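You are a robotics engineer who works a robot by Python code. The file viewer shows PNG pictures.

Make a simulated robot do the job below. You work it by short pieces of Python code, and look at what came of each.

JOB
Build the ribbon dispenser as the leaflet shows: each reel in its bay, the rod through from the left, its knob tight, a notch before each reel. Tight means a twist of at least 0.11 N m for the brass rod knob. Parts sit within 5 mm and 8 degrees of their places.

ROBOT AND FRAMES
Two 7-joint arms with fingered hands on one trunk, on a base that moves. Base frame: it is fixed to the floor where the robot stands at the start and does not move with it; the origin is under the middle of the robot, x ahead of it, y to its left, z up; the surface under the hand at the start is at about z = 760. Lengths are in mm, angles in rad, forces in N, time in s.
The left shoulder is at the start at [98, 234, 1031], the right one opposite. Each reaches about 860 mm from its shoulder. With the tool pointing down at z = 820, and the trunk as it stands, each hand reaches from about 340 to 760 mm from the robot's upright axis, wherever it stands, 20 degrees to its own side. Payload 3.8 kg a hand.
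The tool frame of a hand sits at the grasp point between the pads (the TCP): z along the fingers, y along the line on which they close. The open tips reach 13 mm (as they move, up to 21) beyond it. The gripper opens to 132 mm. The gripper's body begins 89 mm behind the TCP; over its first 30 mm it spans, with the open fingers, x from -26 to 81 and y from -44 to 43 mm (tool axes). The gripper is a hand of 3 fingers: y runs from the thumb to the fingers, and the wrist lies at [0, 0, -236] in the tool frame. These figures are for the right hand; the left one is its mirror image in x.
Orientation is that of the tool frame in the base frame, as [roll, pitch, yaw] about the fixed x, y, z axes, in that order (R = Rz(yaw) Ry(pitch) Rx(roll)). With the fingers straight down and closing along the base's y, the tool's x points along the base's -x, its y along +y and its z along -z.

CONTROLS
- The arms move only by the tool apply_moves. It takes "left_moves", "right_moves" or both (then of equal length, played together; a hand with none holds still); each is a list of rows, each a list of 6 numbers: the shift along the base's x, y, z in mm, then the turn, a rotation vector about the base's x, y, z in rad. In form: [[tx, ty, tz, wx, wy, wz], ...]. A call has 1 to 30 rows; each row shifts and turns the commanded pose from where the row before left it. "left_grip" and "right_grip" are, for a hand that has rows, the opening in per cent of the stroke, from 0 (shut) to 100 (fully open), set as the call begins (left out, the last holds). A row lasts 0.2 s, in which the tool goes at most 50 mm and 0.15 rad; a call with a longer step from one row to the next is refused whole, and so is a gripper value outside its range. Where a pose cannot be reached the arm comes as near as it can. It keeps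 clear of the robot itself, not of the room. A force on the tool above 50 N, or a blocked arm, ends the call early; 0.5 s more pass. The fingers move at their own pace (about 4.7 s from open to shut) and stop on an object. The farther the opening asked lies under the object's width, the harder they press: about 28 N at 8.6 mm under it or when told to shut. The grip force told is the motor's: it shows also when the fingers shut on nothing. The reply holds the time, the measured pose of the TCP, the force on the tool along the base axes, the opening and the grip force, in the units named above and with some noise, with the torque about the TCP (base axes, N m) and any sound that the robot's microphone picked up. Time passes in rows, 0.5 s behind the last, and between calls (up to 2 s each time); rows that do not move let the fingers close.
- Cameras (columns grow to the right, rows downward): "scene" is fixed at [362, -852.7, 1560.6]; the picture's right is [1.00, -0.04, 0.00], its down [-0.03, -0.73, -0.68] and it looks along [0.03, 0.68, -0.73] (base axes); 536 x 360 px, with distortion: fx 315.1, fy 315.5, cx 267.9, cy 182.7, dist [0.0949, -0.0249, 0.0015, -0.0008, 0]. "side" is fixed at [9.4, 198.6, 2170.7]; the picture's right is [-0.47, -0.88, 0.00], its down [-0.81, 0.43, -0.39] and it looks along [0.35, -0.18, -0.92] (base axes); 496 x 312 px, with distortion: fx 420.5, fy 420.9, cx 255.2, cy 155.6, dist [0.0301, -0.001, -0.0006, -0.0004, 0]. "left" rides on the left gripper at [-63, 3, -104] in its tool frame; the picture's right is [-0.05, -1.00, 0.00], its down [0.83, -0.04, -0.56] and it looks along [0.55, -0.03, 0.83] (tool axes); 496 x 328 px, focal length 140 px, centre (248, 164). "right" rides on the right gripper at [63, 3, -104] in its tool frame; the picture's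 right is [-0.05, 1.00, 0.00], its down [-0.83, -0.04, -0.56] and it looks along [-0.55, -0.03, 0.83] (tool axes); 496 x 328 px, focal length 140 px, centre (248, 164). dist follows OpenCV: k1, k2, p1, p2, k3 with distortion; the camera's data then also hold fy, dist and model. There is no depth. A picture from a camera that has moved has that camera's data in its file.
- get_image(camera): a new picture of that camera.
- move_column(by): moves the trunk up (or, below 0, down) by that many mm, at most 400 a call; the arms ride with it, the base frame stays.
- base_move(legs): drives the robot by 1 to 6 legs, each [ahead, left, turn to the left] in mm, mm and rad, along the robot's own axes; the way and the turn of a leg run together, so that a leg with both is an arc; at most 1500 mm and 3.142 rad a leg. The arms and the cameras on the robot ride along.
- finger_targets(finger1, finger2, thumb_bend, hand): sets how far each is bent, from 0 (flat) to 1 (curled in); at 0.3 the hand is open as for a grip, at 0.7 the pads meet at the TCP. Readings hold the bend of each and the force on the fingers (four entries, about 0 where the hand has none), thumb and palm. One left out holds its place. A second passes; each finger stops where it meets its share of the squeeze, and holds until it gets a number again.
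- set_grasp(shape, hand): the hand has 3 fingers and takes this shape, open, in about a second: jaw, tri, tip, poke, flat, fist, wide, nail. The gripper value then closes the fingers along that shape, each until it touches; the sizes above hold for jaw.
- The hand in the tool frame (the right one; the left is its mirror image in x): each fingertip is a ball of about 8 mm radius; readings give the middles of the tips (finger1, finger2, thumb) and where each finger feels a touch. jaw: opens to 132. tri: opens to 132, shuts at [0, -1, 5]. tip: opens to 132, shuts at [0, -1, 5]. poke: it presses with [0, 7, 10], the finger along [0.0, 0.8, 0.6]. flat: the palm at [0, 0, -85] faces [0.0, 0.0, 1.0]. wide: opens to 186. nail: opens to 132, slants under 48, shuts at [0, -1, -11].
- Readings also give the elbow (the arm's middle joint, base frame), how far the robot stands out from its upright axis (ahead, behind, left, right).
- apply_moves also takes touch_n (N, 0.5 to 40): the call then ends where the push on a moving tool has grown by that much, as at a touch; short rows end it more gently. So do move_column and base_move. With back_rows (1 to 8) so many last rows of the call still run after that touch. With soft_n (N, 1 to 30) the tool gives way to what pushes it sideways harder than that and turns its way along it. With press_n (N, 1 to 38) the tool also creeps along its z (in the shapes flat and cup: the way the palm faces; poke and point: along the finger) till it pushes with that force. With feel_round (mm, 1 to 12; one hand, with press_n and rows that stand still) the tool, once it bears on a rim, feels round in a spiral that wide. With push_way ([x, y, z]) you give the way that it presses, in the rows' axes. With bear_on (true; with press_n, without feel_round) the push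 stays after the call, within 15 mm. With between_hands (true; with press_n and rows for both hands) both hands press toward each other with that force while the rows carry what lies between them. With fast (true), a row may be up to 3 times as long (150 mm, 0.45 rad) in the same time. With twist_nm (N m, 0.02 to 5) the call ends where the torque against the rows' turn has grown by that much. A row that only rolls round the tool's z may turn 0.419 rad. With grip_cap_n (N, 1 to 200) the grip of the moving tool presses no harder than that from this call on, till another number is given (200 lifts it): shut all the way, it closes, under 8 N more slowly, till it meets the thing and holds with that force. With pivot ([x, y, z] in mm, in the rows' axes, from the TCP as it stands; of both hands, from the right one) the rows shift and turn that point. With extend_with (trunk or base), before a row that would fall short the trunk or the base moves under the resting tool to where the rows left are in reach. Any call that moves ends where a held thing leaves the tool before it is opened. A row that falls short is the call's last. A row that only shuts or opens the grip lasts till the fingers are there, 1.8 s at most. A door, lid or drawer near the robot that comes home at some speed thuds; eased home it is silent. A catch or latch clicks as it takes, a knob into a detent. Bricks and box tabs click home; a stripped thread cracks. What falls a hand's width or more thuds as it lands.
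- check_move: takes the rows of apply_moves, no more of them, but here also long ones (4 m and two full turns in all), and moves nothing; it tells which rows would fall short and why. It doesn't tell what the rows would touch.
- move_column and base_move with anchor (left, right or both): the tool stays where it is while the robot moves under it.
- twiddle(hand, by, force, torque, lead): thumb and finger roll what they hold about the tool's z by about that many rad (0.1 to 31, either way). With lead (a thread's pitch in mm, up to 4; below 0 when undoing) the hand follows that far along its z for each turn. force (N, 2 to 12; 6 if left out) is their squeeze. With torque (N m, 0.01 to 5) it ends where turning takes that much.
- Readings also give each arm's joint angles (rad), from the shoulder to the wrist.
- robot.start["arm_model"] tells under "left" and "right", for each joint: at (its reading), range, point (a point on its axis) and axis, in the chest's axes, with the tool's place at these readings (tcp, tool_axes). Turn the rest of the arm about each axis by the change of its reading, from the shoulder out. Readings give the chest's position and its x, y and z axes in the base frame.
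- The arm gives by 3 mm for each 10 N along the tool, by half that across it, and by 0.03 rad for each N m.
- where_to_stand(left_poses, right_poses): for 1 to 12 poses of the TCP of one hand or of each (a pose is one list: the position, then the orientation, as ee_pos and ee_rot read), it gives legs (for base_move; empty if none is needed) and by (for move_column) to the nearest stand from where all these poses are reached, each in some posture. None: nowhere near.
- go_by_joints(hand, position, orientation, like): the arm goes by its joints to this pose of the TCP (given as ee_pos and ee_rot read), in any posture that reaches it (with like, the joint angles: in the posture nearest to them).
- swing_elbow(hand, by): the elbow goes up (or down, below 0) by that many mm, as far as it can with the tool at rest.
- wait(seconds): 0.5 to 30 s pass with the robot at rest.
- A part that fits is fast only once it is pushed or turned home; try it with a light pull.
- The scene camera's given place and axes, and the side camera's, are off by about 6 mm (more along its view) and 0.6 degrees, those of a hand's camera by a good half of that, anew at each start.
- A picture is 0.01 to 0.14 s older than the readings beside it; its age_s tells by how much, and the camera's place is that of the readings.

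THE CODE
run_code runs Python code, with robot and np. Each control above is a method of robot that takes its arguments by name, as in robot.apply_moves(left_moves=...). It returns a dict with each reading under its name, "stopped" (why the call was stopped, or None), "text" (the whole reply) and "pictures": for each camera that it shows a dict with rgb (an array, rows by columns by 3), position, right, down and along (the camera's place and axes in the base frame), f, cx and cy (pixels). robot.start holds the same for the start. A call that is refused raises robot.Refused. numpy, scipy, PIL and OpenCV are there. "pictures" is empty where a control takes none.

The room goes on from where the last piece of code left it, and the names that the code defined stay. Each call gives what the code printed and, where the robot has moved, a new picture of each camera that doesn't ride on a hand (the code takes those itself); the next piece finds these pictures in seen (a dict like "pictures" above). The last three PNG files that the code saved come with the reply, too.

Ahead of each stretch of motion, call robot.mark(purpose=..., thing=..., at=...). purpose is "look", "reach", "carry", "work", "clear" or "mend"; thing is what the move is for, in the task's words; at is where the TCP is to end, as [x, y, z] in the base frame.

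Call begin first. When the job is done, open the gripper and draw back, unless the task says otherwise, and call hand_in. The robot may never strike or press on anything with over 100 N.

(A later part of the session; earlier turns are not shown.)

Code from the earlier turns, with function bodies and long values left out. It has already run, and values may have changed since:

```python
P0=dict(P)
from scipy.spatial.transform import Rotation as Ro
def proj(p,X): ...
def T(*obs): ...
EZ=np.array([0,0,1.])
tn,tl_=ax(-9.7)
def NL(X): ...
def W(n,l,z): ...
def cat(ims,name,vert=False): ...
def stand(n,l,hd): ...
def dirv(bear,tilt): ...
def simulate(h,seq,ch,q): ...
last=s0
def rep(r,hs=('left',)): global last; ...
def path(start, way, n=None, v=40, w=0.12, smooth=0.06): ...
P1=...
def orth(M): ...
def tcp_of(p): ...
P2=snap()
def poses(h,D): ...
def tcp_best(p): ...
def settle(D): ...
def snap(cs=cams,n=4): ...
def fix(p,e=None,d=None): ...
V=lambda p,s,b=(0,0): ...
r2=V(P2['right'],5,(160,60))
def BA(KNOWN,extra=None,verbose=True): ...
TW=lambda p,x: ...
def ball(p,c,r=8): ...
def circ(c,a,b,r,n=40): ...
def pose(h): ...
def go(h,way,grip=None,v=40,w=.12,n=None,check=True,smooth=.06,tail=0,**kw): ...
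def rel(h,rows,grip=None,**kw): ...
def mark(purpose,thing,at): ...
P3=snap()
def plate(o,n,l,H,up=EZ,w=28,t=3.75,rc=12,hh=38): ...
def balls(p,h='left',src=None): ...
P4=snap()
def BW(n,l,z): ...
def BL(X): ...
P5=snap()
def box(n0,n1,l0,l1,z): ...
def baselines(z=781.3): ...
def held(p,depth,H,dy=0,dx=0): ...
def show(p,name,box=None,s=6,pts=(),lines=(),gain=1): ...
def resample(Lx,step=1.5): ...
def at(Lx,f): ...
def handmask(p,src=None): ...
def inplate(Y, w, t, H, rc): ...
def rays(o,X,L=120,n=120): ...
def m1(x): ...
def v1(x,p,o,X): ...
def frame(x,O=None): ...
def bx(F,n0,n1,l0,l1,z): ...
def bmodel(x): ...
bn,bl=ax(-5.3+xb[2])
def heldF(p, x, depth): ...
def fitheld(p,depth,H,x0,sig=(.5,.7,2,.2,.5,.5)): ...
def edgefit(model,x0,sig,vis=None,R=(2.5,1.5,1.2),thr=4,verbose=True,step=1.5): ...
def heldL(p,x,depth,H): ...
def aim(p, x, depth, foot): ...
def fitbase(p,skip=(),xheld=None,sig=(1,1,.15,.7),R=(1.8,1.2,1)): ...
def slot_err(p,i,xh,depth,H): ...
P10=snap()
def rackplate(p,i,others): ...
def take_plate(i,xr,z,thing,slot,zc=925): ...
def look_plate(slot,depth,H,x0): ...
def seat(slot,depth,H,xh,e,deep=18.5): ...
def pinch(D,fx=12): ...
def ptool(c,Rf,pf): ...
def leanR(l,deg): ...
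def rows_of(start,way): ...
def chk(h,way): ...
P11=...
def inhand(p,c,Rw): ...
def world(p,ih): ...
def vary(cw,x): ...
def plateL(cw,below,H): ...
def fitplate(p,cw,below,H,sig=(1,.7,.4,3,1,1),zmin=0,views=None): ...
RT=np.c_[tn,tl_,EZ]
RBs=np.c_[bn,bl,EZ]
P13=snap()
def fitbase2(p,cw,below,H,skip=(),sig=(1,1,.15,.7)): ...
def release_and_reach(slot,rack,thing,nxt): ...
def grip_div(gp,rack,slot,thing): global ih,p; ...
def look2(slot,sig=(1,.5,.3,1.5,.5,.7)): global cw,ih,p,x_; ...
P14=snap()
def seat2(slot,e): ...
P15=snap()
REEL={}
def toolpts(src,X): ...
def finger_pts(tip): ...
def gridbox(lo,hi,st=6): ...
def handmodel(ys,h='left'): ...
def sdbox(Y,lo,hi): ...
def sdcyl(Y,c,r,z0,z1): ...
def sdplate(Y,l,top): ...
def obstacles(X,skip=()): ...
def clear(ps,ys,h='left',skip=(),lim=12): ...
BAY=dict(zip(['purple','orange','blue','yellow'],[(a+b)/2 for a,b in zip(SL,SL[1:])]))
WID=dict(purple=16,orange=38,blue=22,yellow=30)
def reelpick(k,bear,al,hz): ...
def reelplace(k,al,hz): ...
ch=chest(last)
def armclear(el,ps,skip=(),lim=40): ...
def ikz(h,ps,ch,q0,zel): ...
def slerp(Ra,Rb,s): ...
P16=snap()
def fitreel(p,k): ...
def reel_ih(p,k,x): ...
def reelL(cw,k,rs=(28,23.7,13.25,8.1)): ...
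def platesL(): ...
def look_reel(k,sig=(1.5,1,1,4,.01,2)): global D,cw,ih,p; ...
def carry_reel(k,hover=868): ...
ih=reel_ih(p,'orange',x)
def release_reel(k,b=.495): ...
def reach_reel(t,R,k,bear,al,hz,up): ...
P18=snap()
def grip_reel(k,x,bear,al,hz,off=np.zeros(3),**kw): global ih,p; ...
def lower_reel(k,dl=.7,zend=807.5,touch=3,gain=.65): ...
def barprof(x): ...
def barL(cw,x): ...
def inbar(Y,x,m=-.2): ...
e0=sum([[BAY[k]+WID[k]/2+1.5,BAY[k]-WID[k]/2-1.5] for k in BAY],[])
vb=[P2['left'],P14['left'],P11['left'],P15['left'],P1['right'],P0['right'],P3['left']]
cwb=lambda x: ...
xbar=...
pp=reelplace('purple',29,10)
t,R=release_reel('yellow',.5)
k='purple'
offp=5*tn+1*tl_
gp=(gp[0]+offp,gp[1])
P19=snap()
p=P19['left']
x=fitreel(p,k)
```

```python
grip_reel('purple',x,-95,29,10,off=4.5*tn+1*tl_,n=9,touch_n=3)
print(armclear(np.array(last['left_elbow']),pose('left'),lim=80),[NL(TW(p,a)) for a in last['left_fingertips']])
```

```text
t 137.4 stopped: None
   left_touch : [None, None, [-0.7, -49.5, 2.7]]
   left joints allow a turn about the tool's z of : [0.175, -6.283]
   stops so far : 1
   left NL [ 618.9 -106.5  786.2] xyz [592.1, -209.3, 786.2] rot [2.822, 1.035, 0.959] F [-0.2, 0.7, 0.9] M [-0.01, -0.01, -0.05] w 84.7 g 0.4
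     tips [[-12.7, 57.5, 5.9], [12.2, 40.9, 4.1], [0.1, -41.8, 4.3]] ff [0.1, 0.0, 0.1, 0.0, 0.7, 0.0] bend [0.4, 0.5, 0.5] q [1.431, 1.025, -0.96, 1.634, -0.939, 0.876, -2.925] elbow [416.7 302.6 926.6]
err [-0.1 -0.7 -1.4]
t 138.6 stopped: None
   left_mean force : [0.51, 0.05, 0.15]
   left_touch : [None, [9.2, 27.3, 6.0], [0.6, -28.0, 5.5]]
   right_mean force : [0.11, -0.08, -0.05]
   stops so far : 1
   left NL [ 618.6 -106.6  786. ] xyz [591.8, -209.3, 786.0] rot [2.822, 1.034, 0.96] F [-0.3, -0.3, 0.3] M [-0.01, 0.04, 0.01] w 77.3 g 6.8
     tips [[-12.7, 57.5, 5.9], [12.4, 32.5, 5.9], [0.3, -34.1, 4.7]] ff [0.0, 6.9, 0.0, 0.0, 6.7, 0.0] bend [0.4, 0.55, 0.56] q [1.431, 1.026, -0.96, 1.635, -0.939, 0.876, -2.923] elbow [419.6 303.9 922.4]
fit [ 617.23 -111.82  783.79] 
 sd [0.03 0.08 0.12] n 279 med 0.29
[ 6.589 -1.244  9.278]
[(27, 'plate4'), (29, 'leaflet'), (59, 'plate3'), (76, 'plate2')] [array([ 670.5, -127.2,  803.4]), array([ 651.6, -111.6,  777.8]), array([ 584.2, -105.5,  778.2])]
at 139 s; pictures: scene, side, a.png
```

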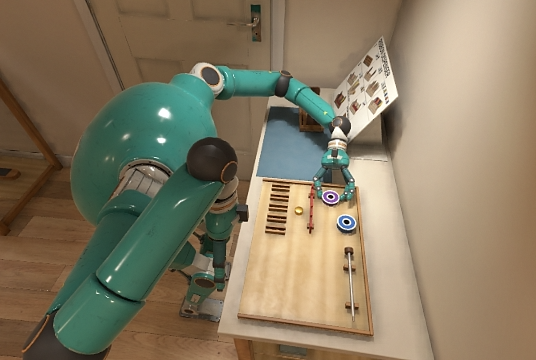

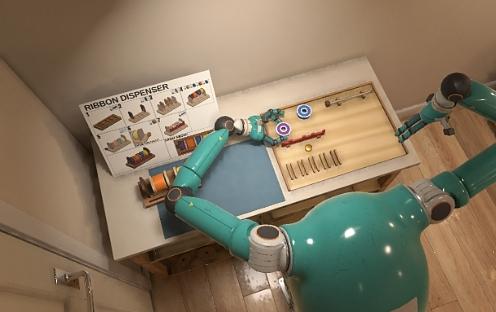

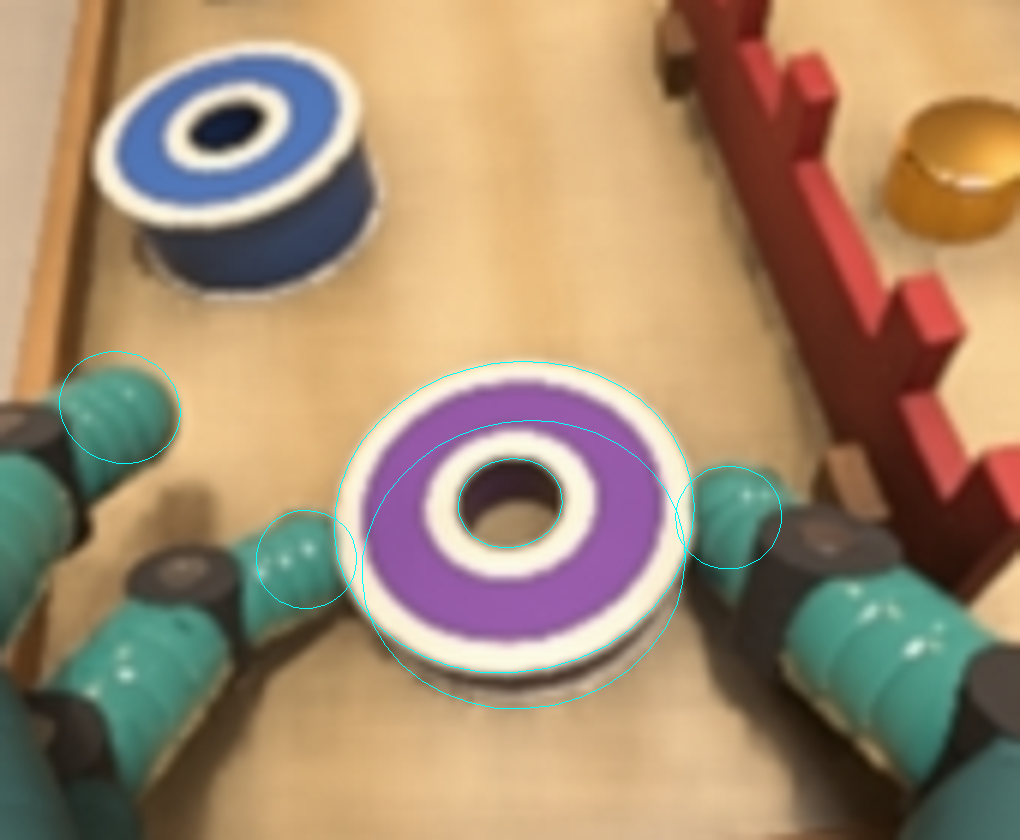

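```python
def pathclear(h,way,ys,skip=(),**kw):
    t,R=pose(h); worst=[]
    for i,r in enumerate(path((t,R),way,**kw)):
        t=t+r[:3]; R=Ro.from_rotvec(r[3:]).as_matrix()@R; c=clear((t,R),ys,h,skip,lim=25)
        if c: worst.append((i,)+c[0])
    print(worst); return worst
def carry_reel(k,hover=868):
    t,R=pose('left'); tg=ptool(BW(6.1,BAY[k]+.7,hover),RBs,ih); mark('carry',k+' reel',tg[0]-EZ*(hover-811.5))
    c=t+R@ih[0]; Rm=slerp(R,tg[1],.55); mid=W(560,(NL(c)[1]+230)/2-30,900)
    way=[(t+EZ*25,R),(t+EZ*60,R),(mid-Rm@ih[0],Rm),ptool(BW(4,-120,912),RBs,ih),ptool(BW(6.1,BAY[k],908),RBs,ih),tg]
    w=pathclear('left',way,[57,33,33],[k],v=32,w=.11,smooth=.02); assert all(a[1]>0 for a in w)
    go('left',way,v=32,w=.11,smooth=.02)
carry_reel('purple',888); look_reel('purple')
```

```text
[(0, 8.7, 'th', 'bar'), (1, 14.5, 'th', 'bar')]
t 144.0 stopped: None
   left_touch : [None, [9.3, 25.6, 5.9], [1.3, -27.7, 5.9]]
   left joints allow a turn about the tool's z of : [0.175, -5.585]
   stops so far : 1
   left NL [543.4 388.2 894.2] xyz [601.0, 291.1, 894.2] rot [-3.059, -0.496, 1.266] F [-0.4, 0.3, -0.3] M [-0.05, -0.02, -0.03] w 77.5 g 6.8
     tips [[-12.7, 57.5, 5.9], [12.1, 31.8, 4.9], [0.3, -34.1, 4.7]] ff [0.0, 6.8, 0.0, 0.0, 6.9, 0.1] bend [0.4, 0.56, 0.55] q [2.236, 1.805, -1.663, 1.911, -1.747, 1.751, -2.747] elbow [ 277.1  401.4 1120.1]
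fit [-0.12  0.11 -0.07 -0.32  0.    0.06] 
 sd [0.05 0.25 0.17 0.31 0.01 0.28] n 270 med 0.29
centre [  7.05  62.78 888.64] bay 64.3 turn [ 0.7 -0.   0.4]
at 144 s; pictures: scene, side, a.png
```

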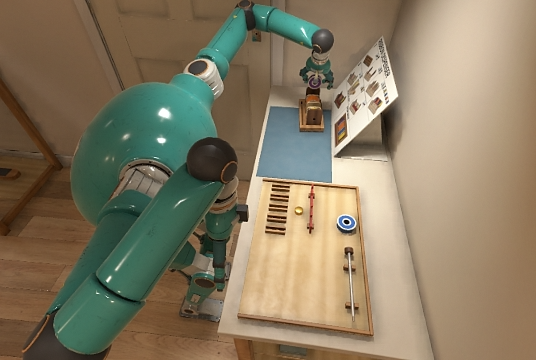

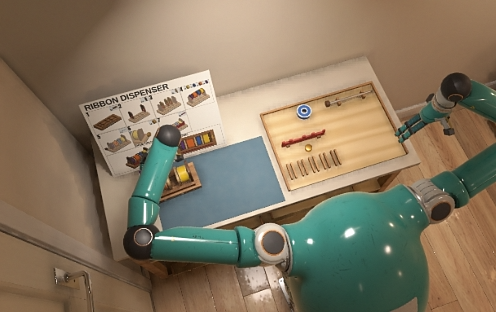

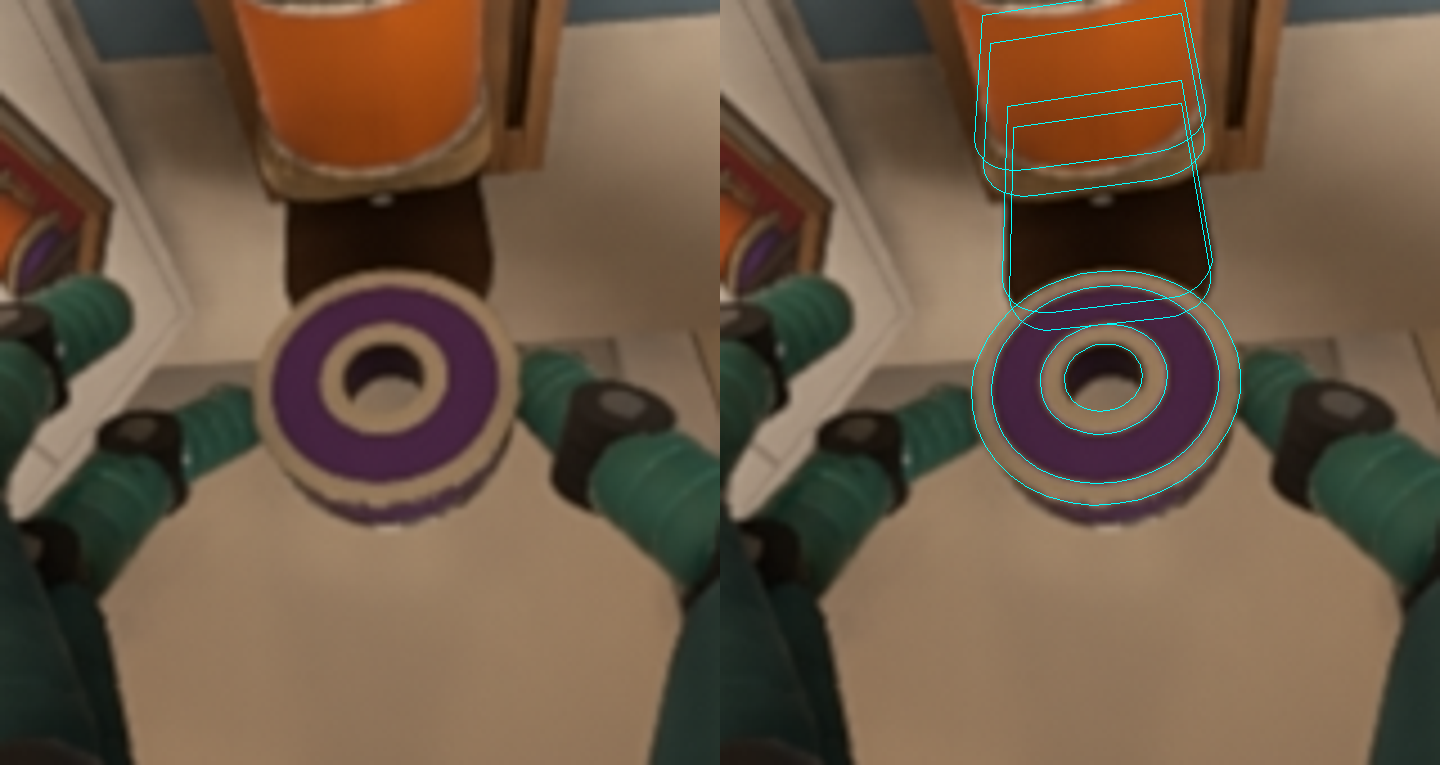

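```python
c=lower_reel('purple',dl=1.0,touch=2.5); look_reel('purple')
```

```text
[(0.7, 'f2', 'plate1'), (1.5, 'th', 'plate1'), (5.5, 'f2', 'plate0'), (5.9, 'th', 'plate0'), (7.8, 'cam', 'plate4')]
t 148.4 stopped: stopped in row 19 (left hand): the force on the tool changed by as much as was asked; the commanded pose now lies on the row's line, as far along as the tool got
   left_touch : [None, [10.4, 26.0, 6.6], [0.7, -28.0, 4.9]]
   left joints allow a turn about the tool's z of : [0.349, -5.585]
   stops so far : 1
   stopped in row 19 (left hand) : the force on the tool changed by as much as was asked; the commanded pose now lies on the row's line, as far along as the tool got
   left NL [541.3 390.4 817. ] xyz [599.3, 293.6, 817.0] rot [-3.058, -0.502, 1.275] F [0.4, 0.6, 0.7] M [0.02, 0.0, 0.02] w 78.3 g 7.6
     tips [[-12.7, 57.5, 5.9], [11.5, 30.6, 4.8], [0.9, -34.7, 4.9]] ff [0.0, 7.2, 0.0, 0.0, 7.2, 0.0] bend [0.4, 0.56, 0.55] q [2.14, 1.765, -1.799, 1.937, -1.822, 1.564, -2.627] elbow [ 289.2  404.  1109.1]
centre [  5.15  65.02 812.12]
fit [-0.37 -0.19 -0.12  0.28 -0.   -0.19] 
 sd [0.69 0.97 0.79 2.57 0.01 1.85] n 27 med 0.35
centre [  4.77  64.83 812.01] bay 64.3 turn [-0.1 -0.   0.1]
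at 148 s; pictures: scene, side, a.png
```

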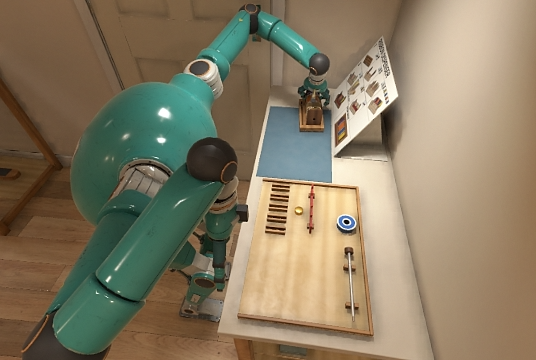

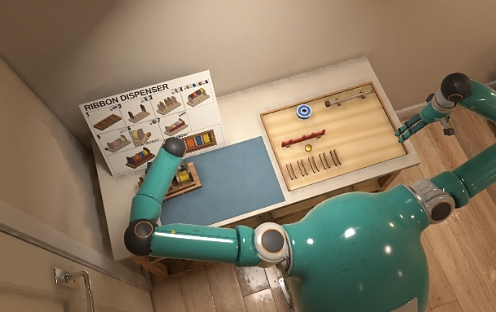

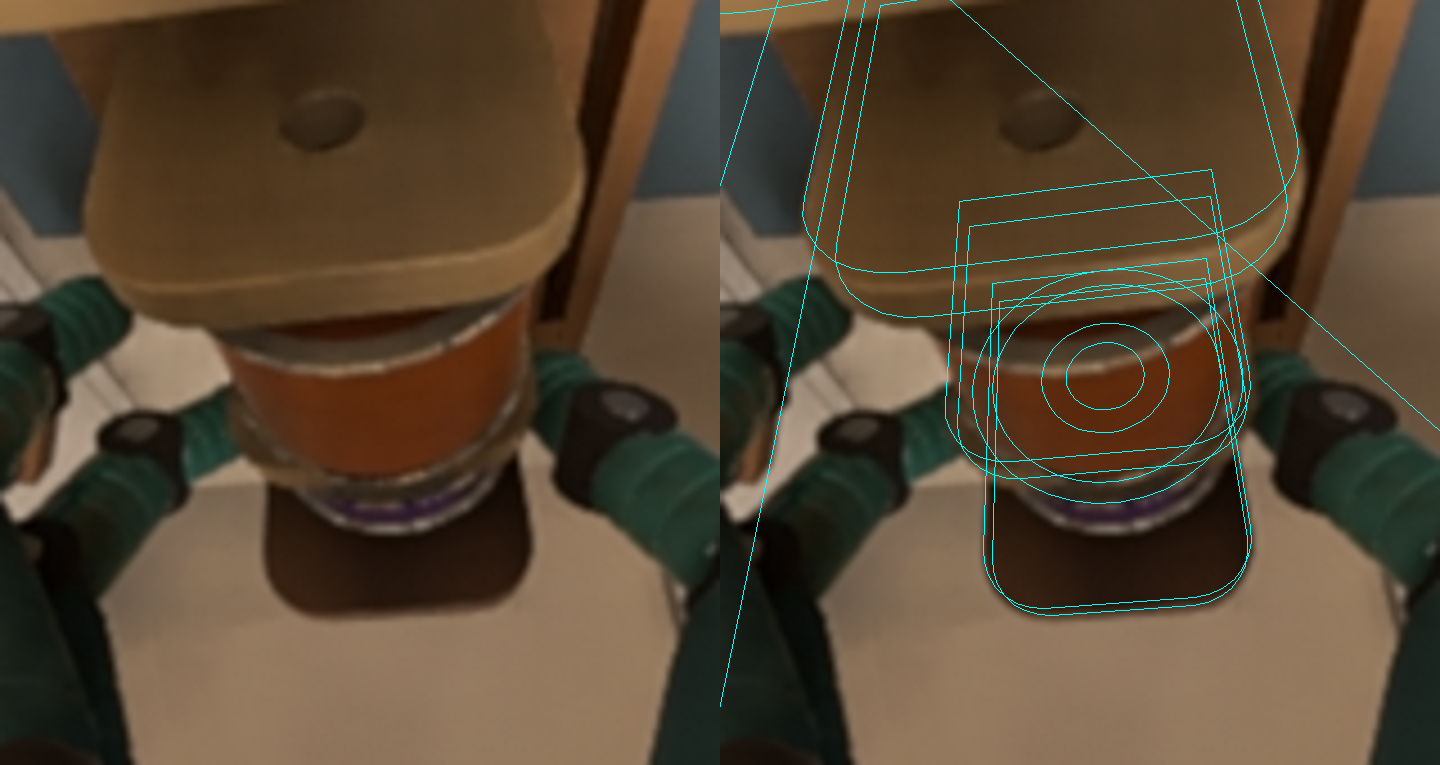

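```python
t,R=release_reel('purple',.503)
print(clear(reelpick('blue',-48,30,12),[57,41,42],skip=['blue']))
gp=reach_reel(t,R,'blue',-48,30,12,34)
P20=snap(); p=P20['left']; x=fitreel(p,'blue'); print(REEL['blue'])
show(p,'b.png',(150,40,400,220),5,lines=[np.array([W(n,l,z) for l in(-500,-150)]) for n,z in[(702,776),(710,776),(702,768)]]);
```

```text
t 149.5 stopped: None
   left_mean force : [0.22, 0.14, 0.45]
   right_mean force : [0.21, -0.01, -0.19]
   stops so far : 1
   left NL [541.2 390.6 816.7] xyz [599.3, 293.8, 816.7] rot [-3.056, -0.502, 1.275] F [0.1, 0.0, -0.3] M [-0.03, 0.01, 0.04] w 85.8 g 0.0
     tips [[-12.7, 57.5, 5.9], [11.8, 41.1, 5.5], [0.1, -43.6, 3.9]] ff [0.1, 0.0, 0.0, 0.1, 0.1, 0.0] bend [0.4, 0.5, 0.49] q [2.14, 1.765, -1.799, 1.937, -1.822, 1.562, -2.628] elbow [ 286.9  400.  1107.2]
[(3.5, 'f2', 'rimF'), (3.5, 'th', 'tray'), (6.0, 'f2', 'tray'), (7.2, 'box', 'bar'), (8.3, 'palm', 'bar'), (10.5, 'th', 'table')]
t 154.8 stopped: None
   left joints allow a turn about the tool's z of : [2.793, -5.061]
   stops so far : 1
   left NL [ 660.3 -209.7  820.5] xyz [615.5, -318.0, 820.5] rot [2.832, 1.013, 1.792] F [0.0, 0.2, 0.5] M [0.0, 0.0, 0.02] w 85.8 g 0.2
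     tips [[-12.7, 57.5, 5.9], [11.8, 41.1, 5.5], [0.3, -42.6, 4.0]] ff [0.0, 0.1, 0.0, 0.0, 0.0, 0.0] bend [0.4, 0.5, 0.49] q [1.789, 0.864, -1.36, 2.002, -2.693, 0.778, -0.606] elbow [480.  233.9 979.2]
[]
fit [ 661.98 -209.54  789.69] 
 sd [0.06 0.06 0.16] n 308 med 0.27
[ 662.162 -209.901  788.63    28.164   23.744   13.31     8.114]
at 155 s; pictures: scene, side, a.png, b.png
```

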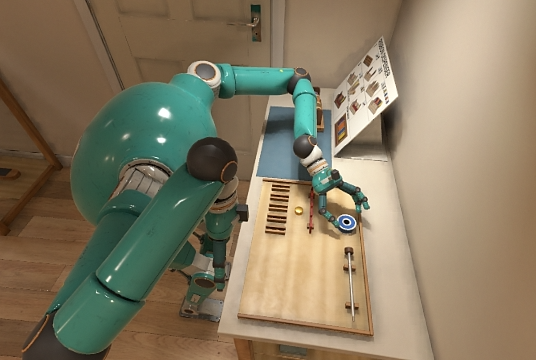

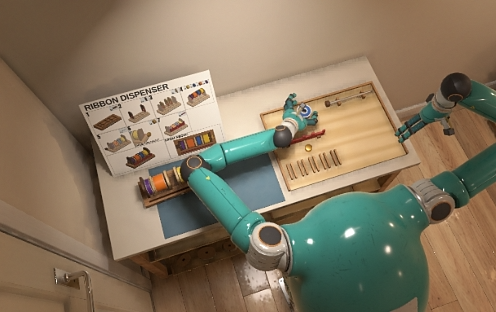

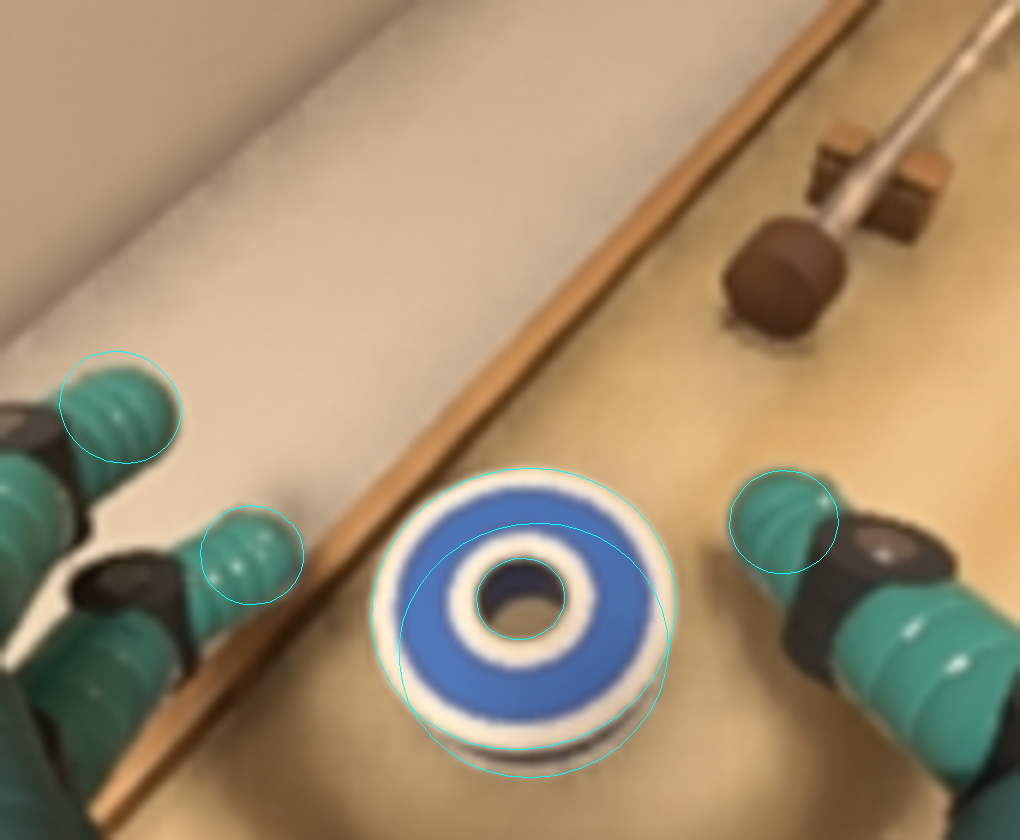

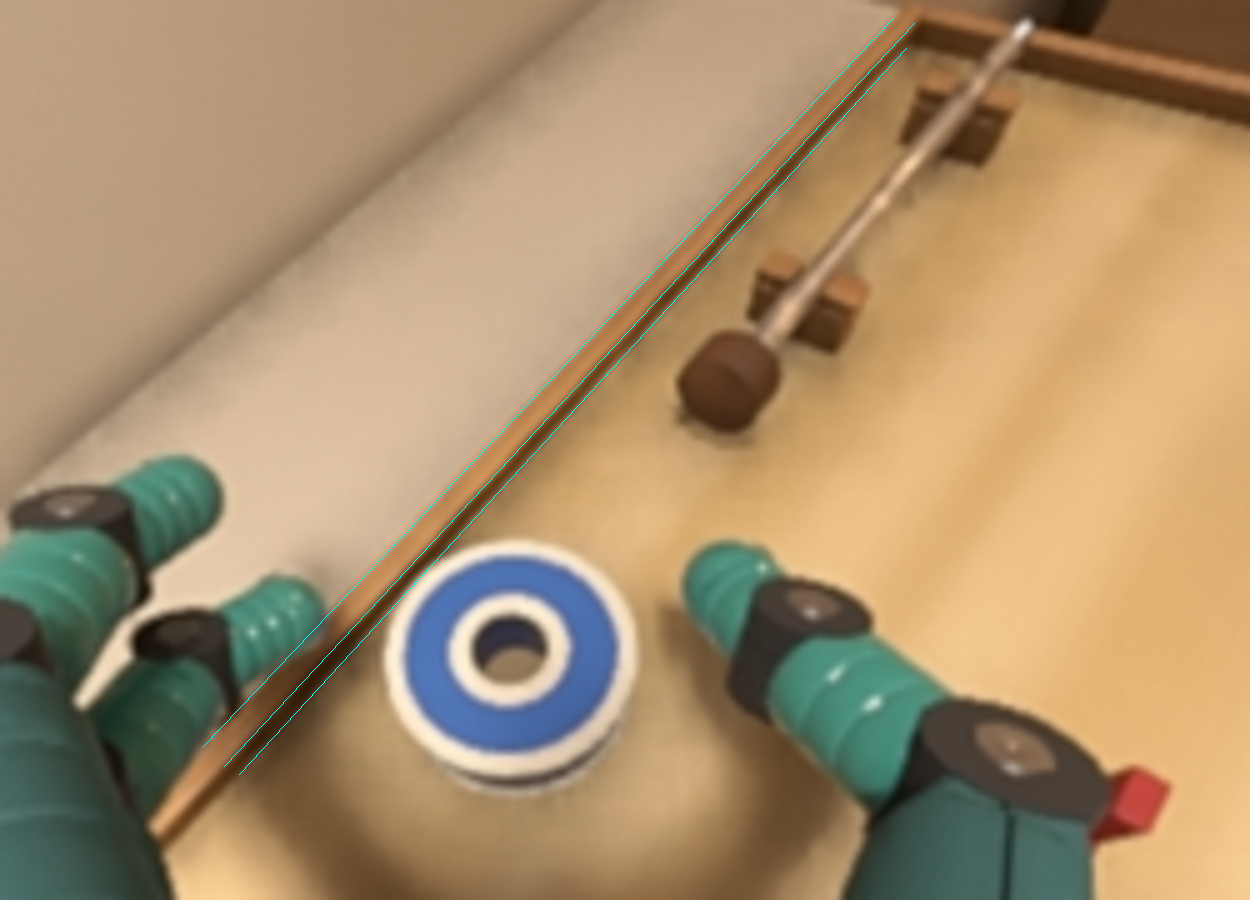

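```python
grip_reel('blue',x,-48,30,11.5,n=8,touch_n=3); P21={'left':p}
assert abs(ih[0][2]-5)<6
carry_reel('blue',870); look_reel('blue')
```

```text
t 156.7 stopped: None
   left joints allow a turn about the tool's z of : [2.618, -5.061]
   stops so far : 1
   left NL [ 658.7 -208.1  788.1] xyz [614.2, -316.1, 788.1] rot [2.837, 1.021, 1.798] F [0.3, 0.2, 1.6] M [-0.01, 0.01, -0.03] w 85.8 g 0.0
     tips [[-12.7, 57.5, 5.9], [11.8, 41.1, 5.5], [0.3, -42.6, 4.0]] ff [0.0, 0.0, 0.1, 0.0, 0.0, 0.1] bend [0.4, 0.5, 0.49] q [1.703, 0.84, -1.358, 1.974, -2.787, 0.752, -0.595] elbow [469.  232.  951.8]
err [ 1.  -1.1 -1.8]
t 157.9 stopped: None
   left_mean force : [-0.22, -0.02, 0.19]
   left_touch : [None, [10.0, 27.7, 7.6], [0.2, -26.6, 6.1]]
   right_mean force : [-0.18, -0.24, 0.03]
   stops so far : 1
   left NL [ 658.8 -207.8  788.3] xyz [614.4, -315.8, 788.3] rot [2.838, 1.022, 1.798] F [-0.6, -0.9, -0.1] M [0.02, -0.03, 0.01] w 76.4 g 11.2
     tips [[-12.7, 57.5, 5.9], [11.7, 32.9, 6.0], [0.0, -32.8, 4.4]] ff [0.0, 10.8, 0.0, 0.1, 10.8, 0.0] bend [0.4, 0.55, 0.56] q [1.703, 0.841, -1.358, 1.976, -2.787, 0.754, -0.595] elbow [469.  232.  951.8]
fit [ 661.63 -209.9   790.19] 
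 sd [0.06 0.05 0.11] n 271 med 0.29
[6.203 0.071 7.86 ]
[(0, 15.5, 'box', 'bar')]
t 163.2 stopped: None
   left_touch : [None, [10.1, 27.9, 6.6], [0.0, -26.3, 4.8]]
   left joints allow a turn about the tool's z of : [0.524, -5.411]
   stops so far : 1
   left NL [545.2 308.2 874.4] xyz [589.3, 211.9, 874.4] rot [-3.058, -0.515, 1.274] F [0.8, -0.4, -0.6] M [-0.05, 0.01, 0.01] w 75.7 g 11.6
     tips [[-12.7, 57.5, 5.9], [11.7, 32.9, 6.0], [0.0, -32.8, 4.4]] ff [0.0, 11.9, 0.0, 0.0, 11.4, 0.1] bend [0.4, 0.55, 0.55] q [2.299, 1.642, -1.751, 2.035, -1.688, 1.772, -2.454] elbow [ 322.7  378.8 1127. ]
fit [ 0.26 -0.15 -0.   -0.13  0.    1.13] 
 sd [0.05 0.23 0.17 0.3  0.01 0.26] n 268 med 0.28
centre [  4.34 -19.61 870.34] bay -18.2 turn [ 0.2  0.1 -0.8]
at 163 s; pictures: scene, side, a.png
```

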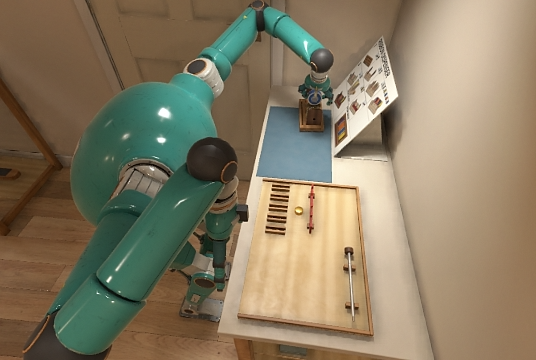

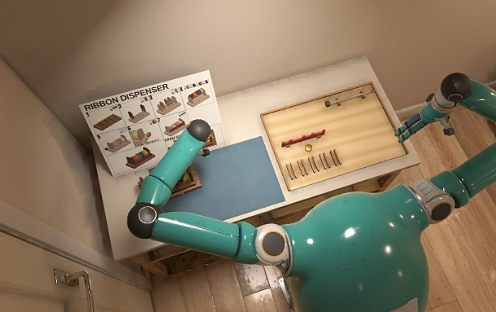

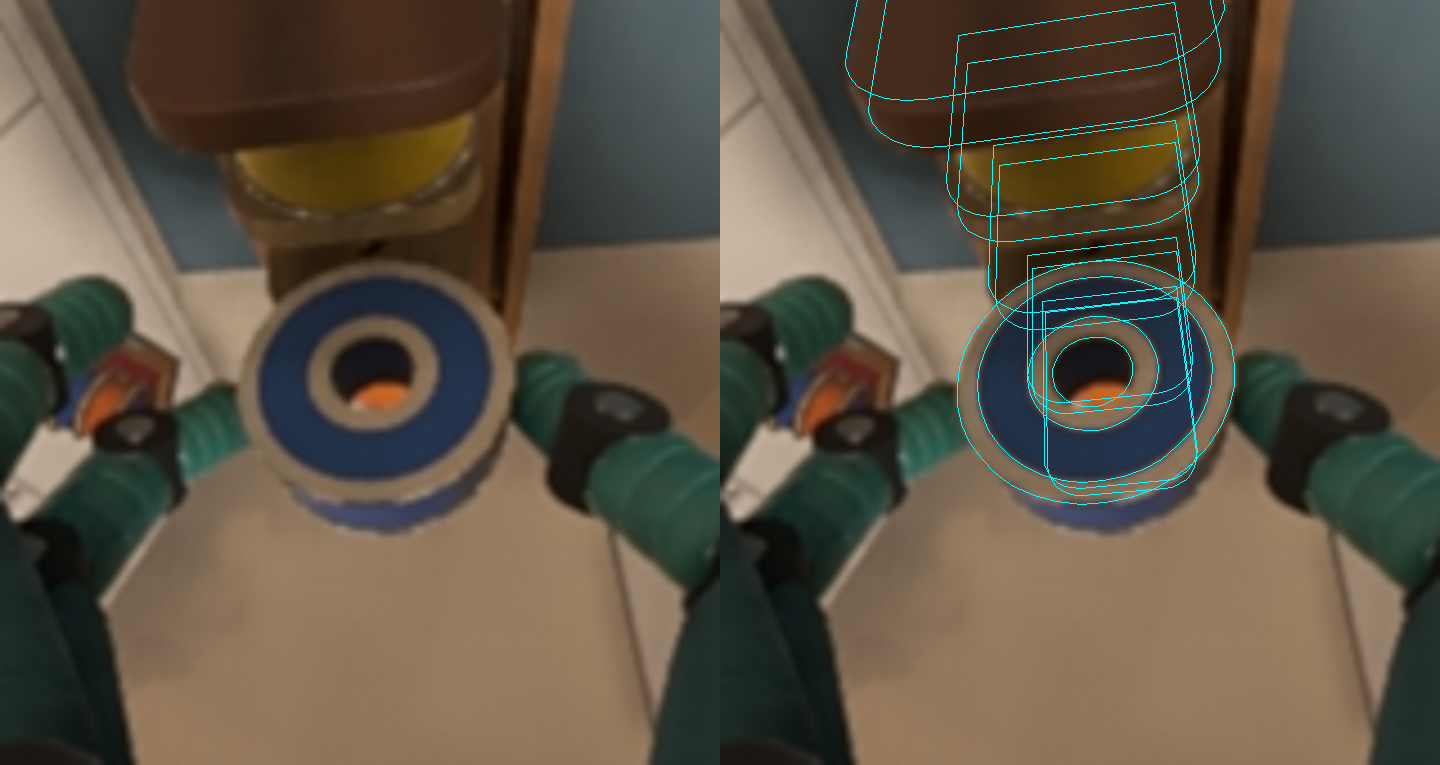

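```python
c=lower_reel('blue',dl=.8,touch=2.5)
def cylL(p,a,b,r,ends=(0,1)):
    # silhouette lines and rims of a cylinder from a to b
    o=fix(p)['position']; d=(b-a)/np.linalg.norm(b-a); v=o-a; v-=d*(v@d); D=np.linalg.norm(v); v/=D; w=np.cross(d,v); th=np.arccos(r/D)
    out=[np.array([a,b])+r*(np.cos(th)*v+s*np.sin(th)*w) for s in(-1,1)]
    for e in ends:
        c=(a,b)[e]; full=((o-c)@d)*(2*e-1)>0; t=(np.linspace(-np.pi,np.pi,30) if full else np.linspace(-th,th,30))[:,None]; out.append(c+r*(np.cos(t)*v+np.sin(t)*w))
    return out
vr=[P18['left'],P20['left'],P21['left'],P2['right'],P1['right'],P19['left'],P16['left']]
def rodm(x,views=vr):
    A_=W(x[0],x[2],x[1]); B_=W(x[3],x[5],x[4]); d=(B_-A_)/np.linalg.norm(B_-A_)
    return [(q,Lx) for q in views for Lx in cylL(q,A_+8*d,B_-8*d,x[6],())+cylL(q,A_-x[8]*d,A_,x[7])]
xrod=edgefit(rodm,[664.5,785,-314,665,784,-491,3.5,11,16],[2,2,2,2,2,.01,1,1.5,2])
tipo=[V(P20['left'],5,(150,40))(1027,19),V(P18['left'],6,(165,70))(319,133),r2(420,681)]; print('tip',NL(T(*tipo)[0]),T(*tipo)[1])
vk=[P19['left'],P14['left'],P1['left'],P2['left'],P3['left'],P4['left'],P10['left']]
km=lambda x,views=vk:[(q,Lx) for q in views for Lx in cylL(q,W(x[0],x[1],x[2]),W(x[0],x[1],x[3]),x[4])]
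xk=edgefit(km,[520.5,-176,768,781,12.5],[2,2,1,2,1])
cat([cat([show(P20['left'],None,(275,35,370,135),8,lines=[b for a,b in rodm(xrod,[P20['left']])]),show(P18['left'],None,(180,85,230,140),14,lines=[b for a,b in rodm(xrod,[P18['left']])])],None),show(P2['right'],None,(238,183,310,205),20,lines=[b for a,b in rodm(xrod,[P2['right']])])],'a.png',True)
def around(p,X,r=18,s=12,**kw):
    u=proj(fix(p),X)[0].round().astype(int); return show(p,None,(u[0]-r,u[1]-r,u[0]+r,u[1]+r),s,**kw)
cat([around(q,W(xk[0],xk[1],774),22,9,lines=[b for a,b in km(xk,[q])]) for q in vk[:4]],'b.png');
```

```text
[(1.8, 'f2', 'plate3'), (4.9, 'th', 'plate3'), (7.2, 'th', 'plate2'), (7.6, 'f2', 'plate2'), (7.7, 'f1', 'plate4'), (11.9, 'f1', 'base')]
t 166.7 stopped: stopped in row 15 (left hand): the force on the tool changed by as much as was asked; the commanded pose now lies on the row's line, as far along as the tool got
   left_touch : [None, [9.2, 27.7, 6.9], [0.1, -26.9, 4.9]]
   left joints allow a turn about the tool's z of : [0.524, -5.411]
   stops so far : 1
   stopped in row 15 (left hand) : the force on the tool changed by as much as was asked; the commanded pose now lies on the row's line, as far along as the tool got
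   left NL [546.5 310.3 817.3] xyz [591.0, 213.8, 817.3] rot [-3.058, -0.514, 1.266] F [-1.3, 0.0, 1.2] M [0.01, -0.03, -0.01] w 76.2 g 11.7
     tips [[-12.7, 57.5, 5.9], [11.7, 32.9, 6.0], [0.0, -32.8, 4.4]] ff [0.0, 11.7, 0.1, 0.1, 12.0, 0.0] bend [0.4, 0.55, 0.55] q [2.229, 1.606, -1.852, 2.033, -1.765, 1.628, -2.4] elbow [ 335.3  376.2 1116.2]
centre [  6.92 -16.68 812.36]
fit [ 662.94  787.07 -308.81  662.66  786.76 -491.      2.94   11.51   12.07] 
 sd [0.06 0.07 0.17 0.16 0.17 0.01 0.04 0.05 0.16] n 1550 med 0.57
tip [ 664.9 -492.2  787.3] [0.3, 0.6, 0.3]
fit [ 520.05 -175.53  767.34  781.08   12.25] 
 sd [0.04 0.05 0.14 0.1  0.03] n 523 med 0.77
at 167 s; pictures: scene, side, a.png, b.png
```

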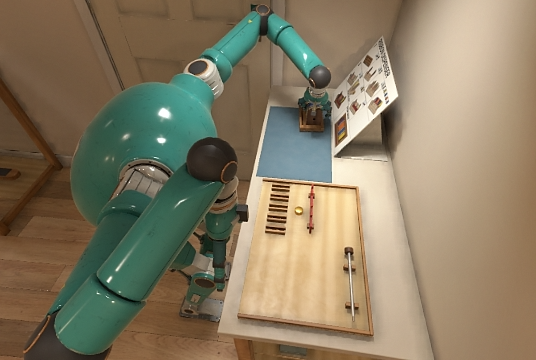

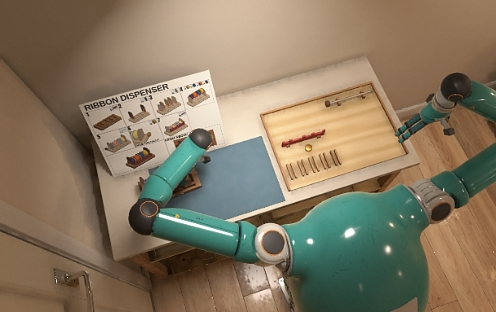

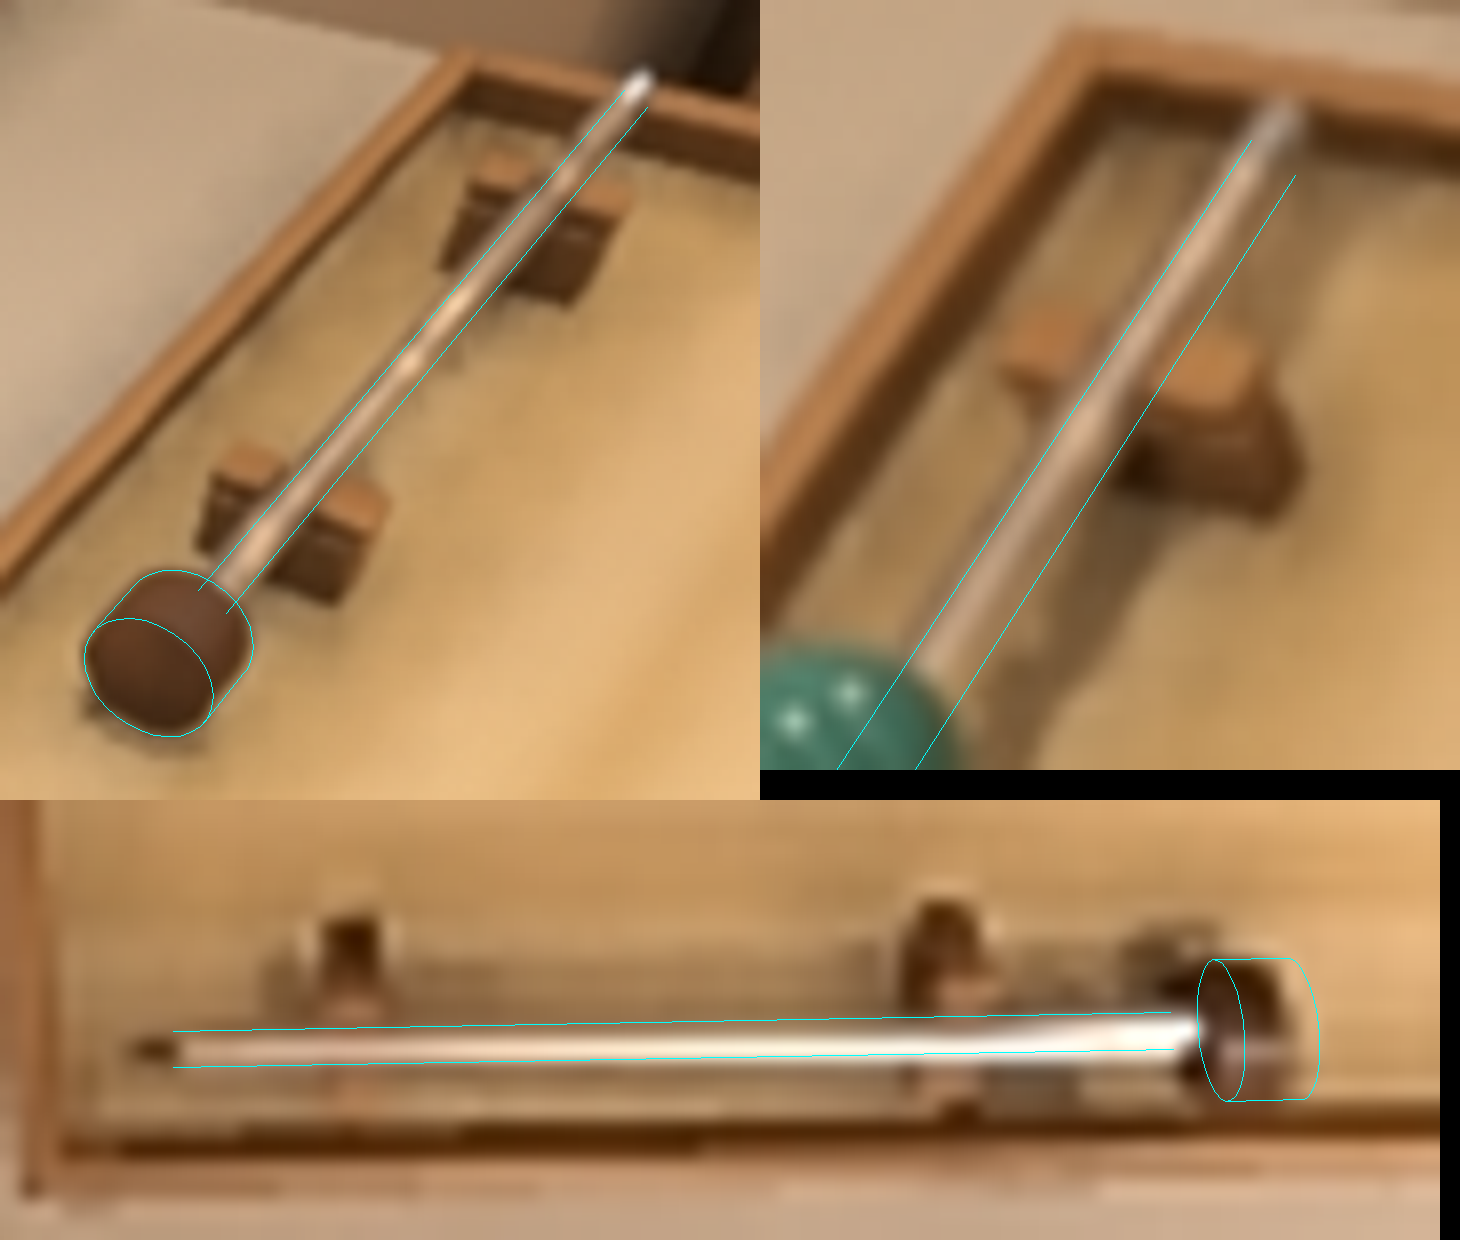

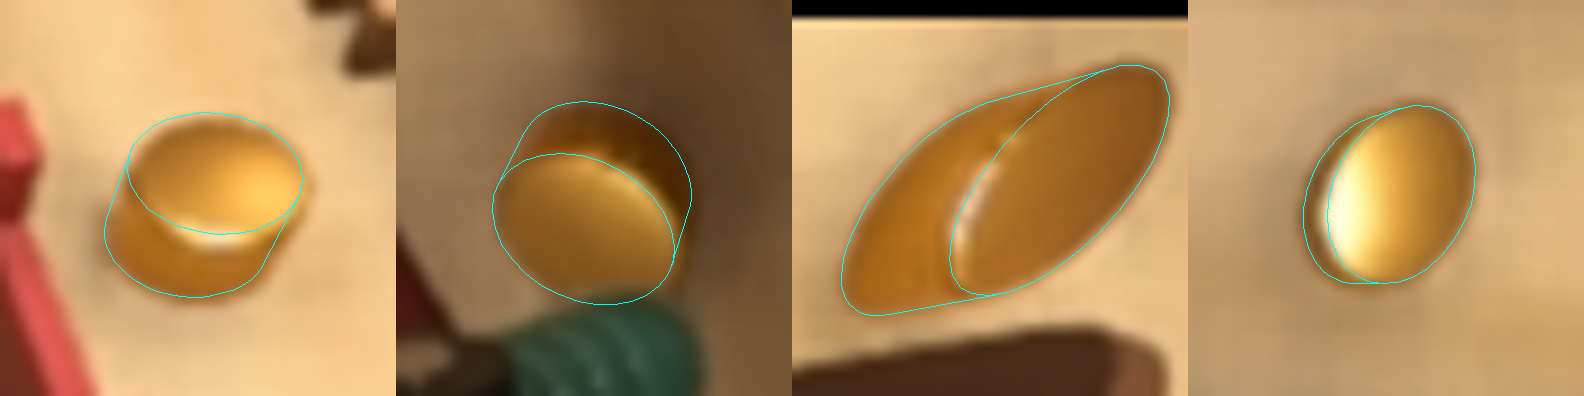

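```python
def vline(n,l,z0=0,z1=1400): return np.array([W(n,l,z) for z in np.linspace(z0,z1,20)])
def hline(l,z,n0=-200,n1=850): return np.array([W(n,l,z) for n in np.linspace(n0,n1,30)])
cat([show(P16['side'],None,(0,20,170,312),4,gain=1.7),show(P16['scene'],None,(230,0,440,130),4,gain=1.3)],'a.png')
show(P5['left'],'b.png',(0,0,300,300),4,gain=1.6,lines=[hline(633,0,-200,800)])
show(P13['left'],'c.png',(150,100,400,270),6,gain=1.6,lines=[hline(633,0),hline(573,760,347,800)]);
```

```text
at 167 s; pictures: a.png, b.png, c.png
```

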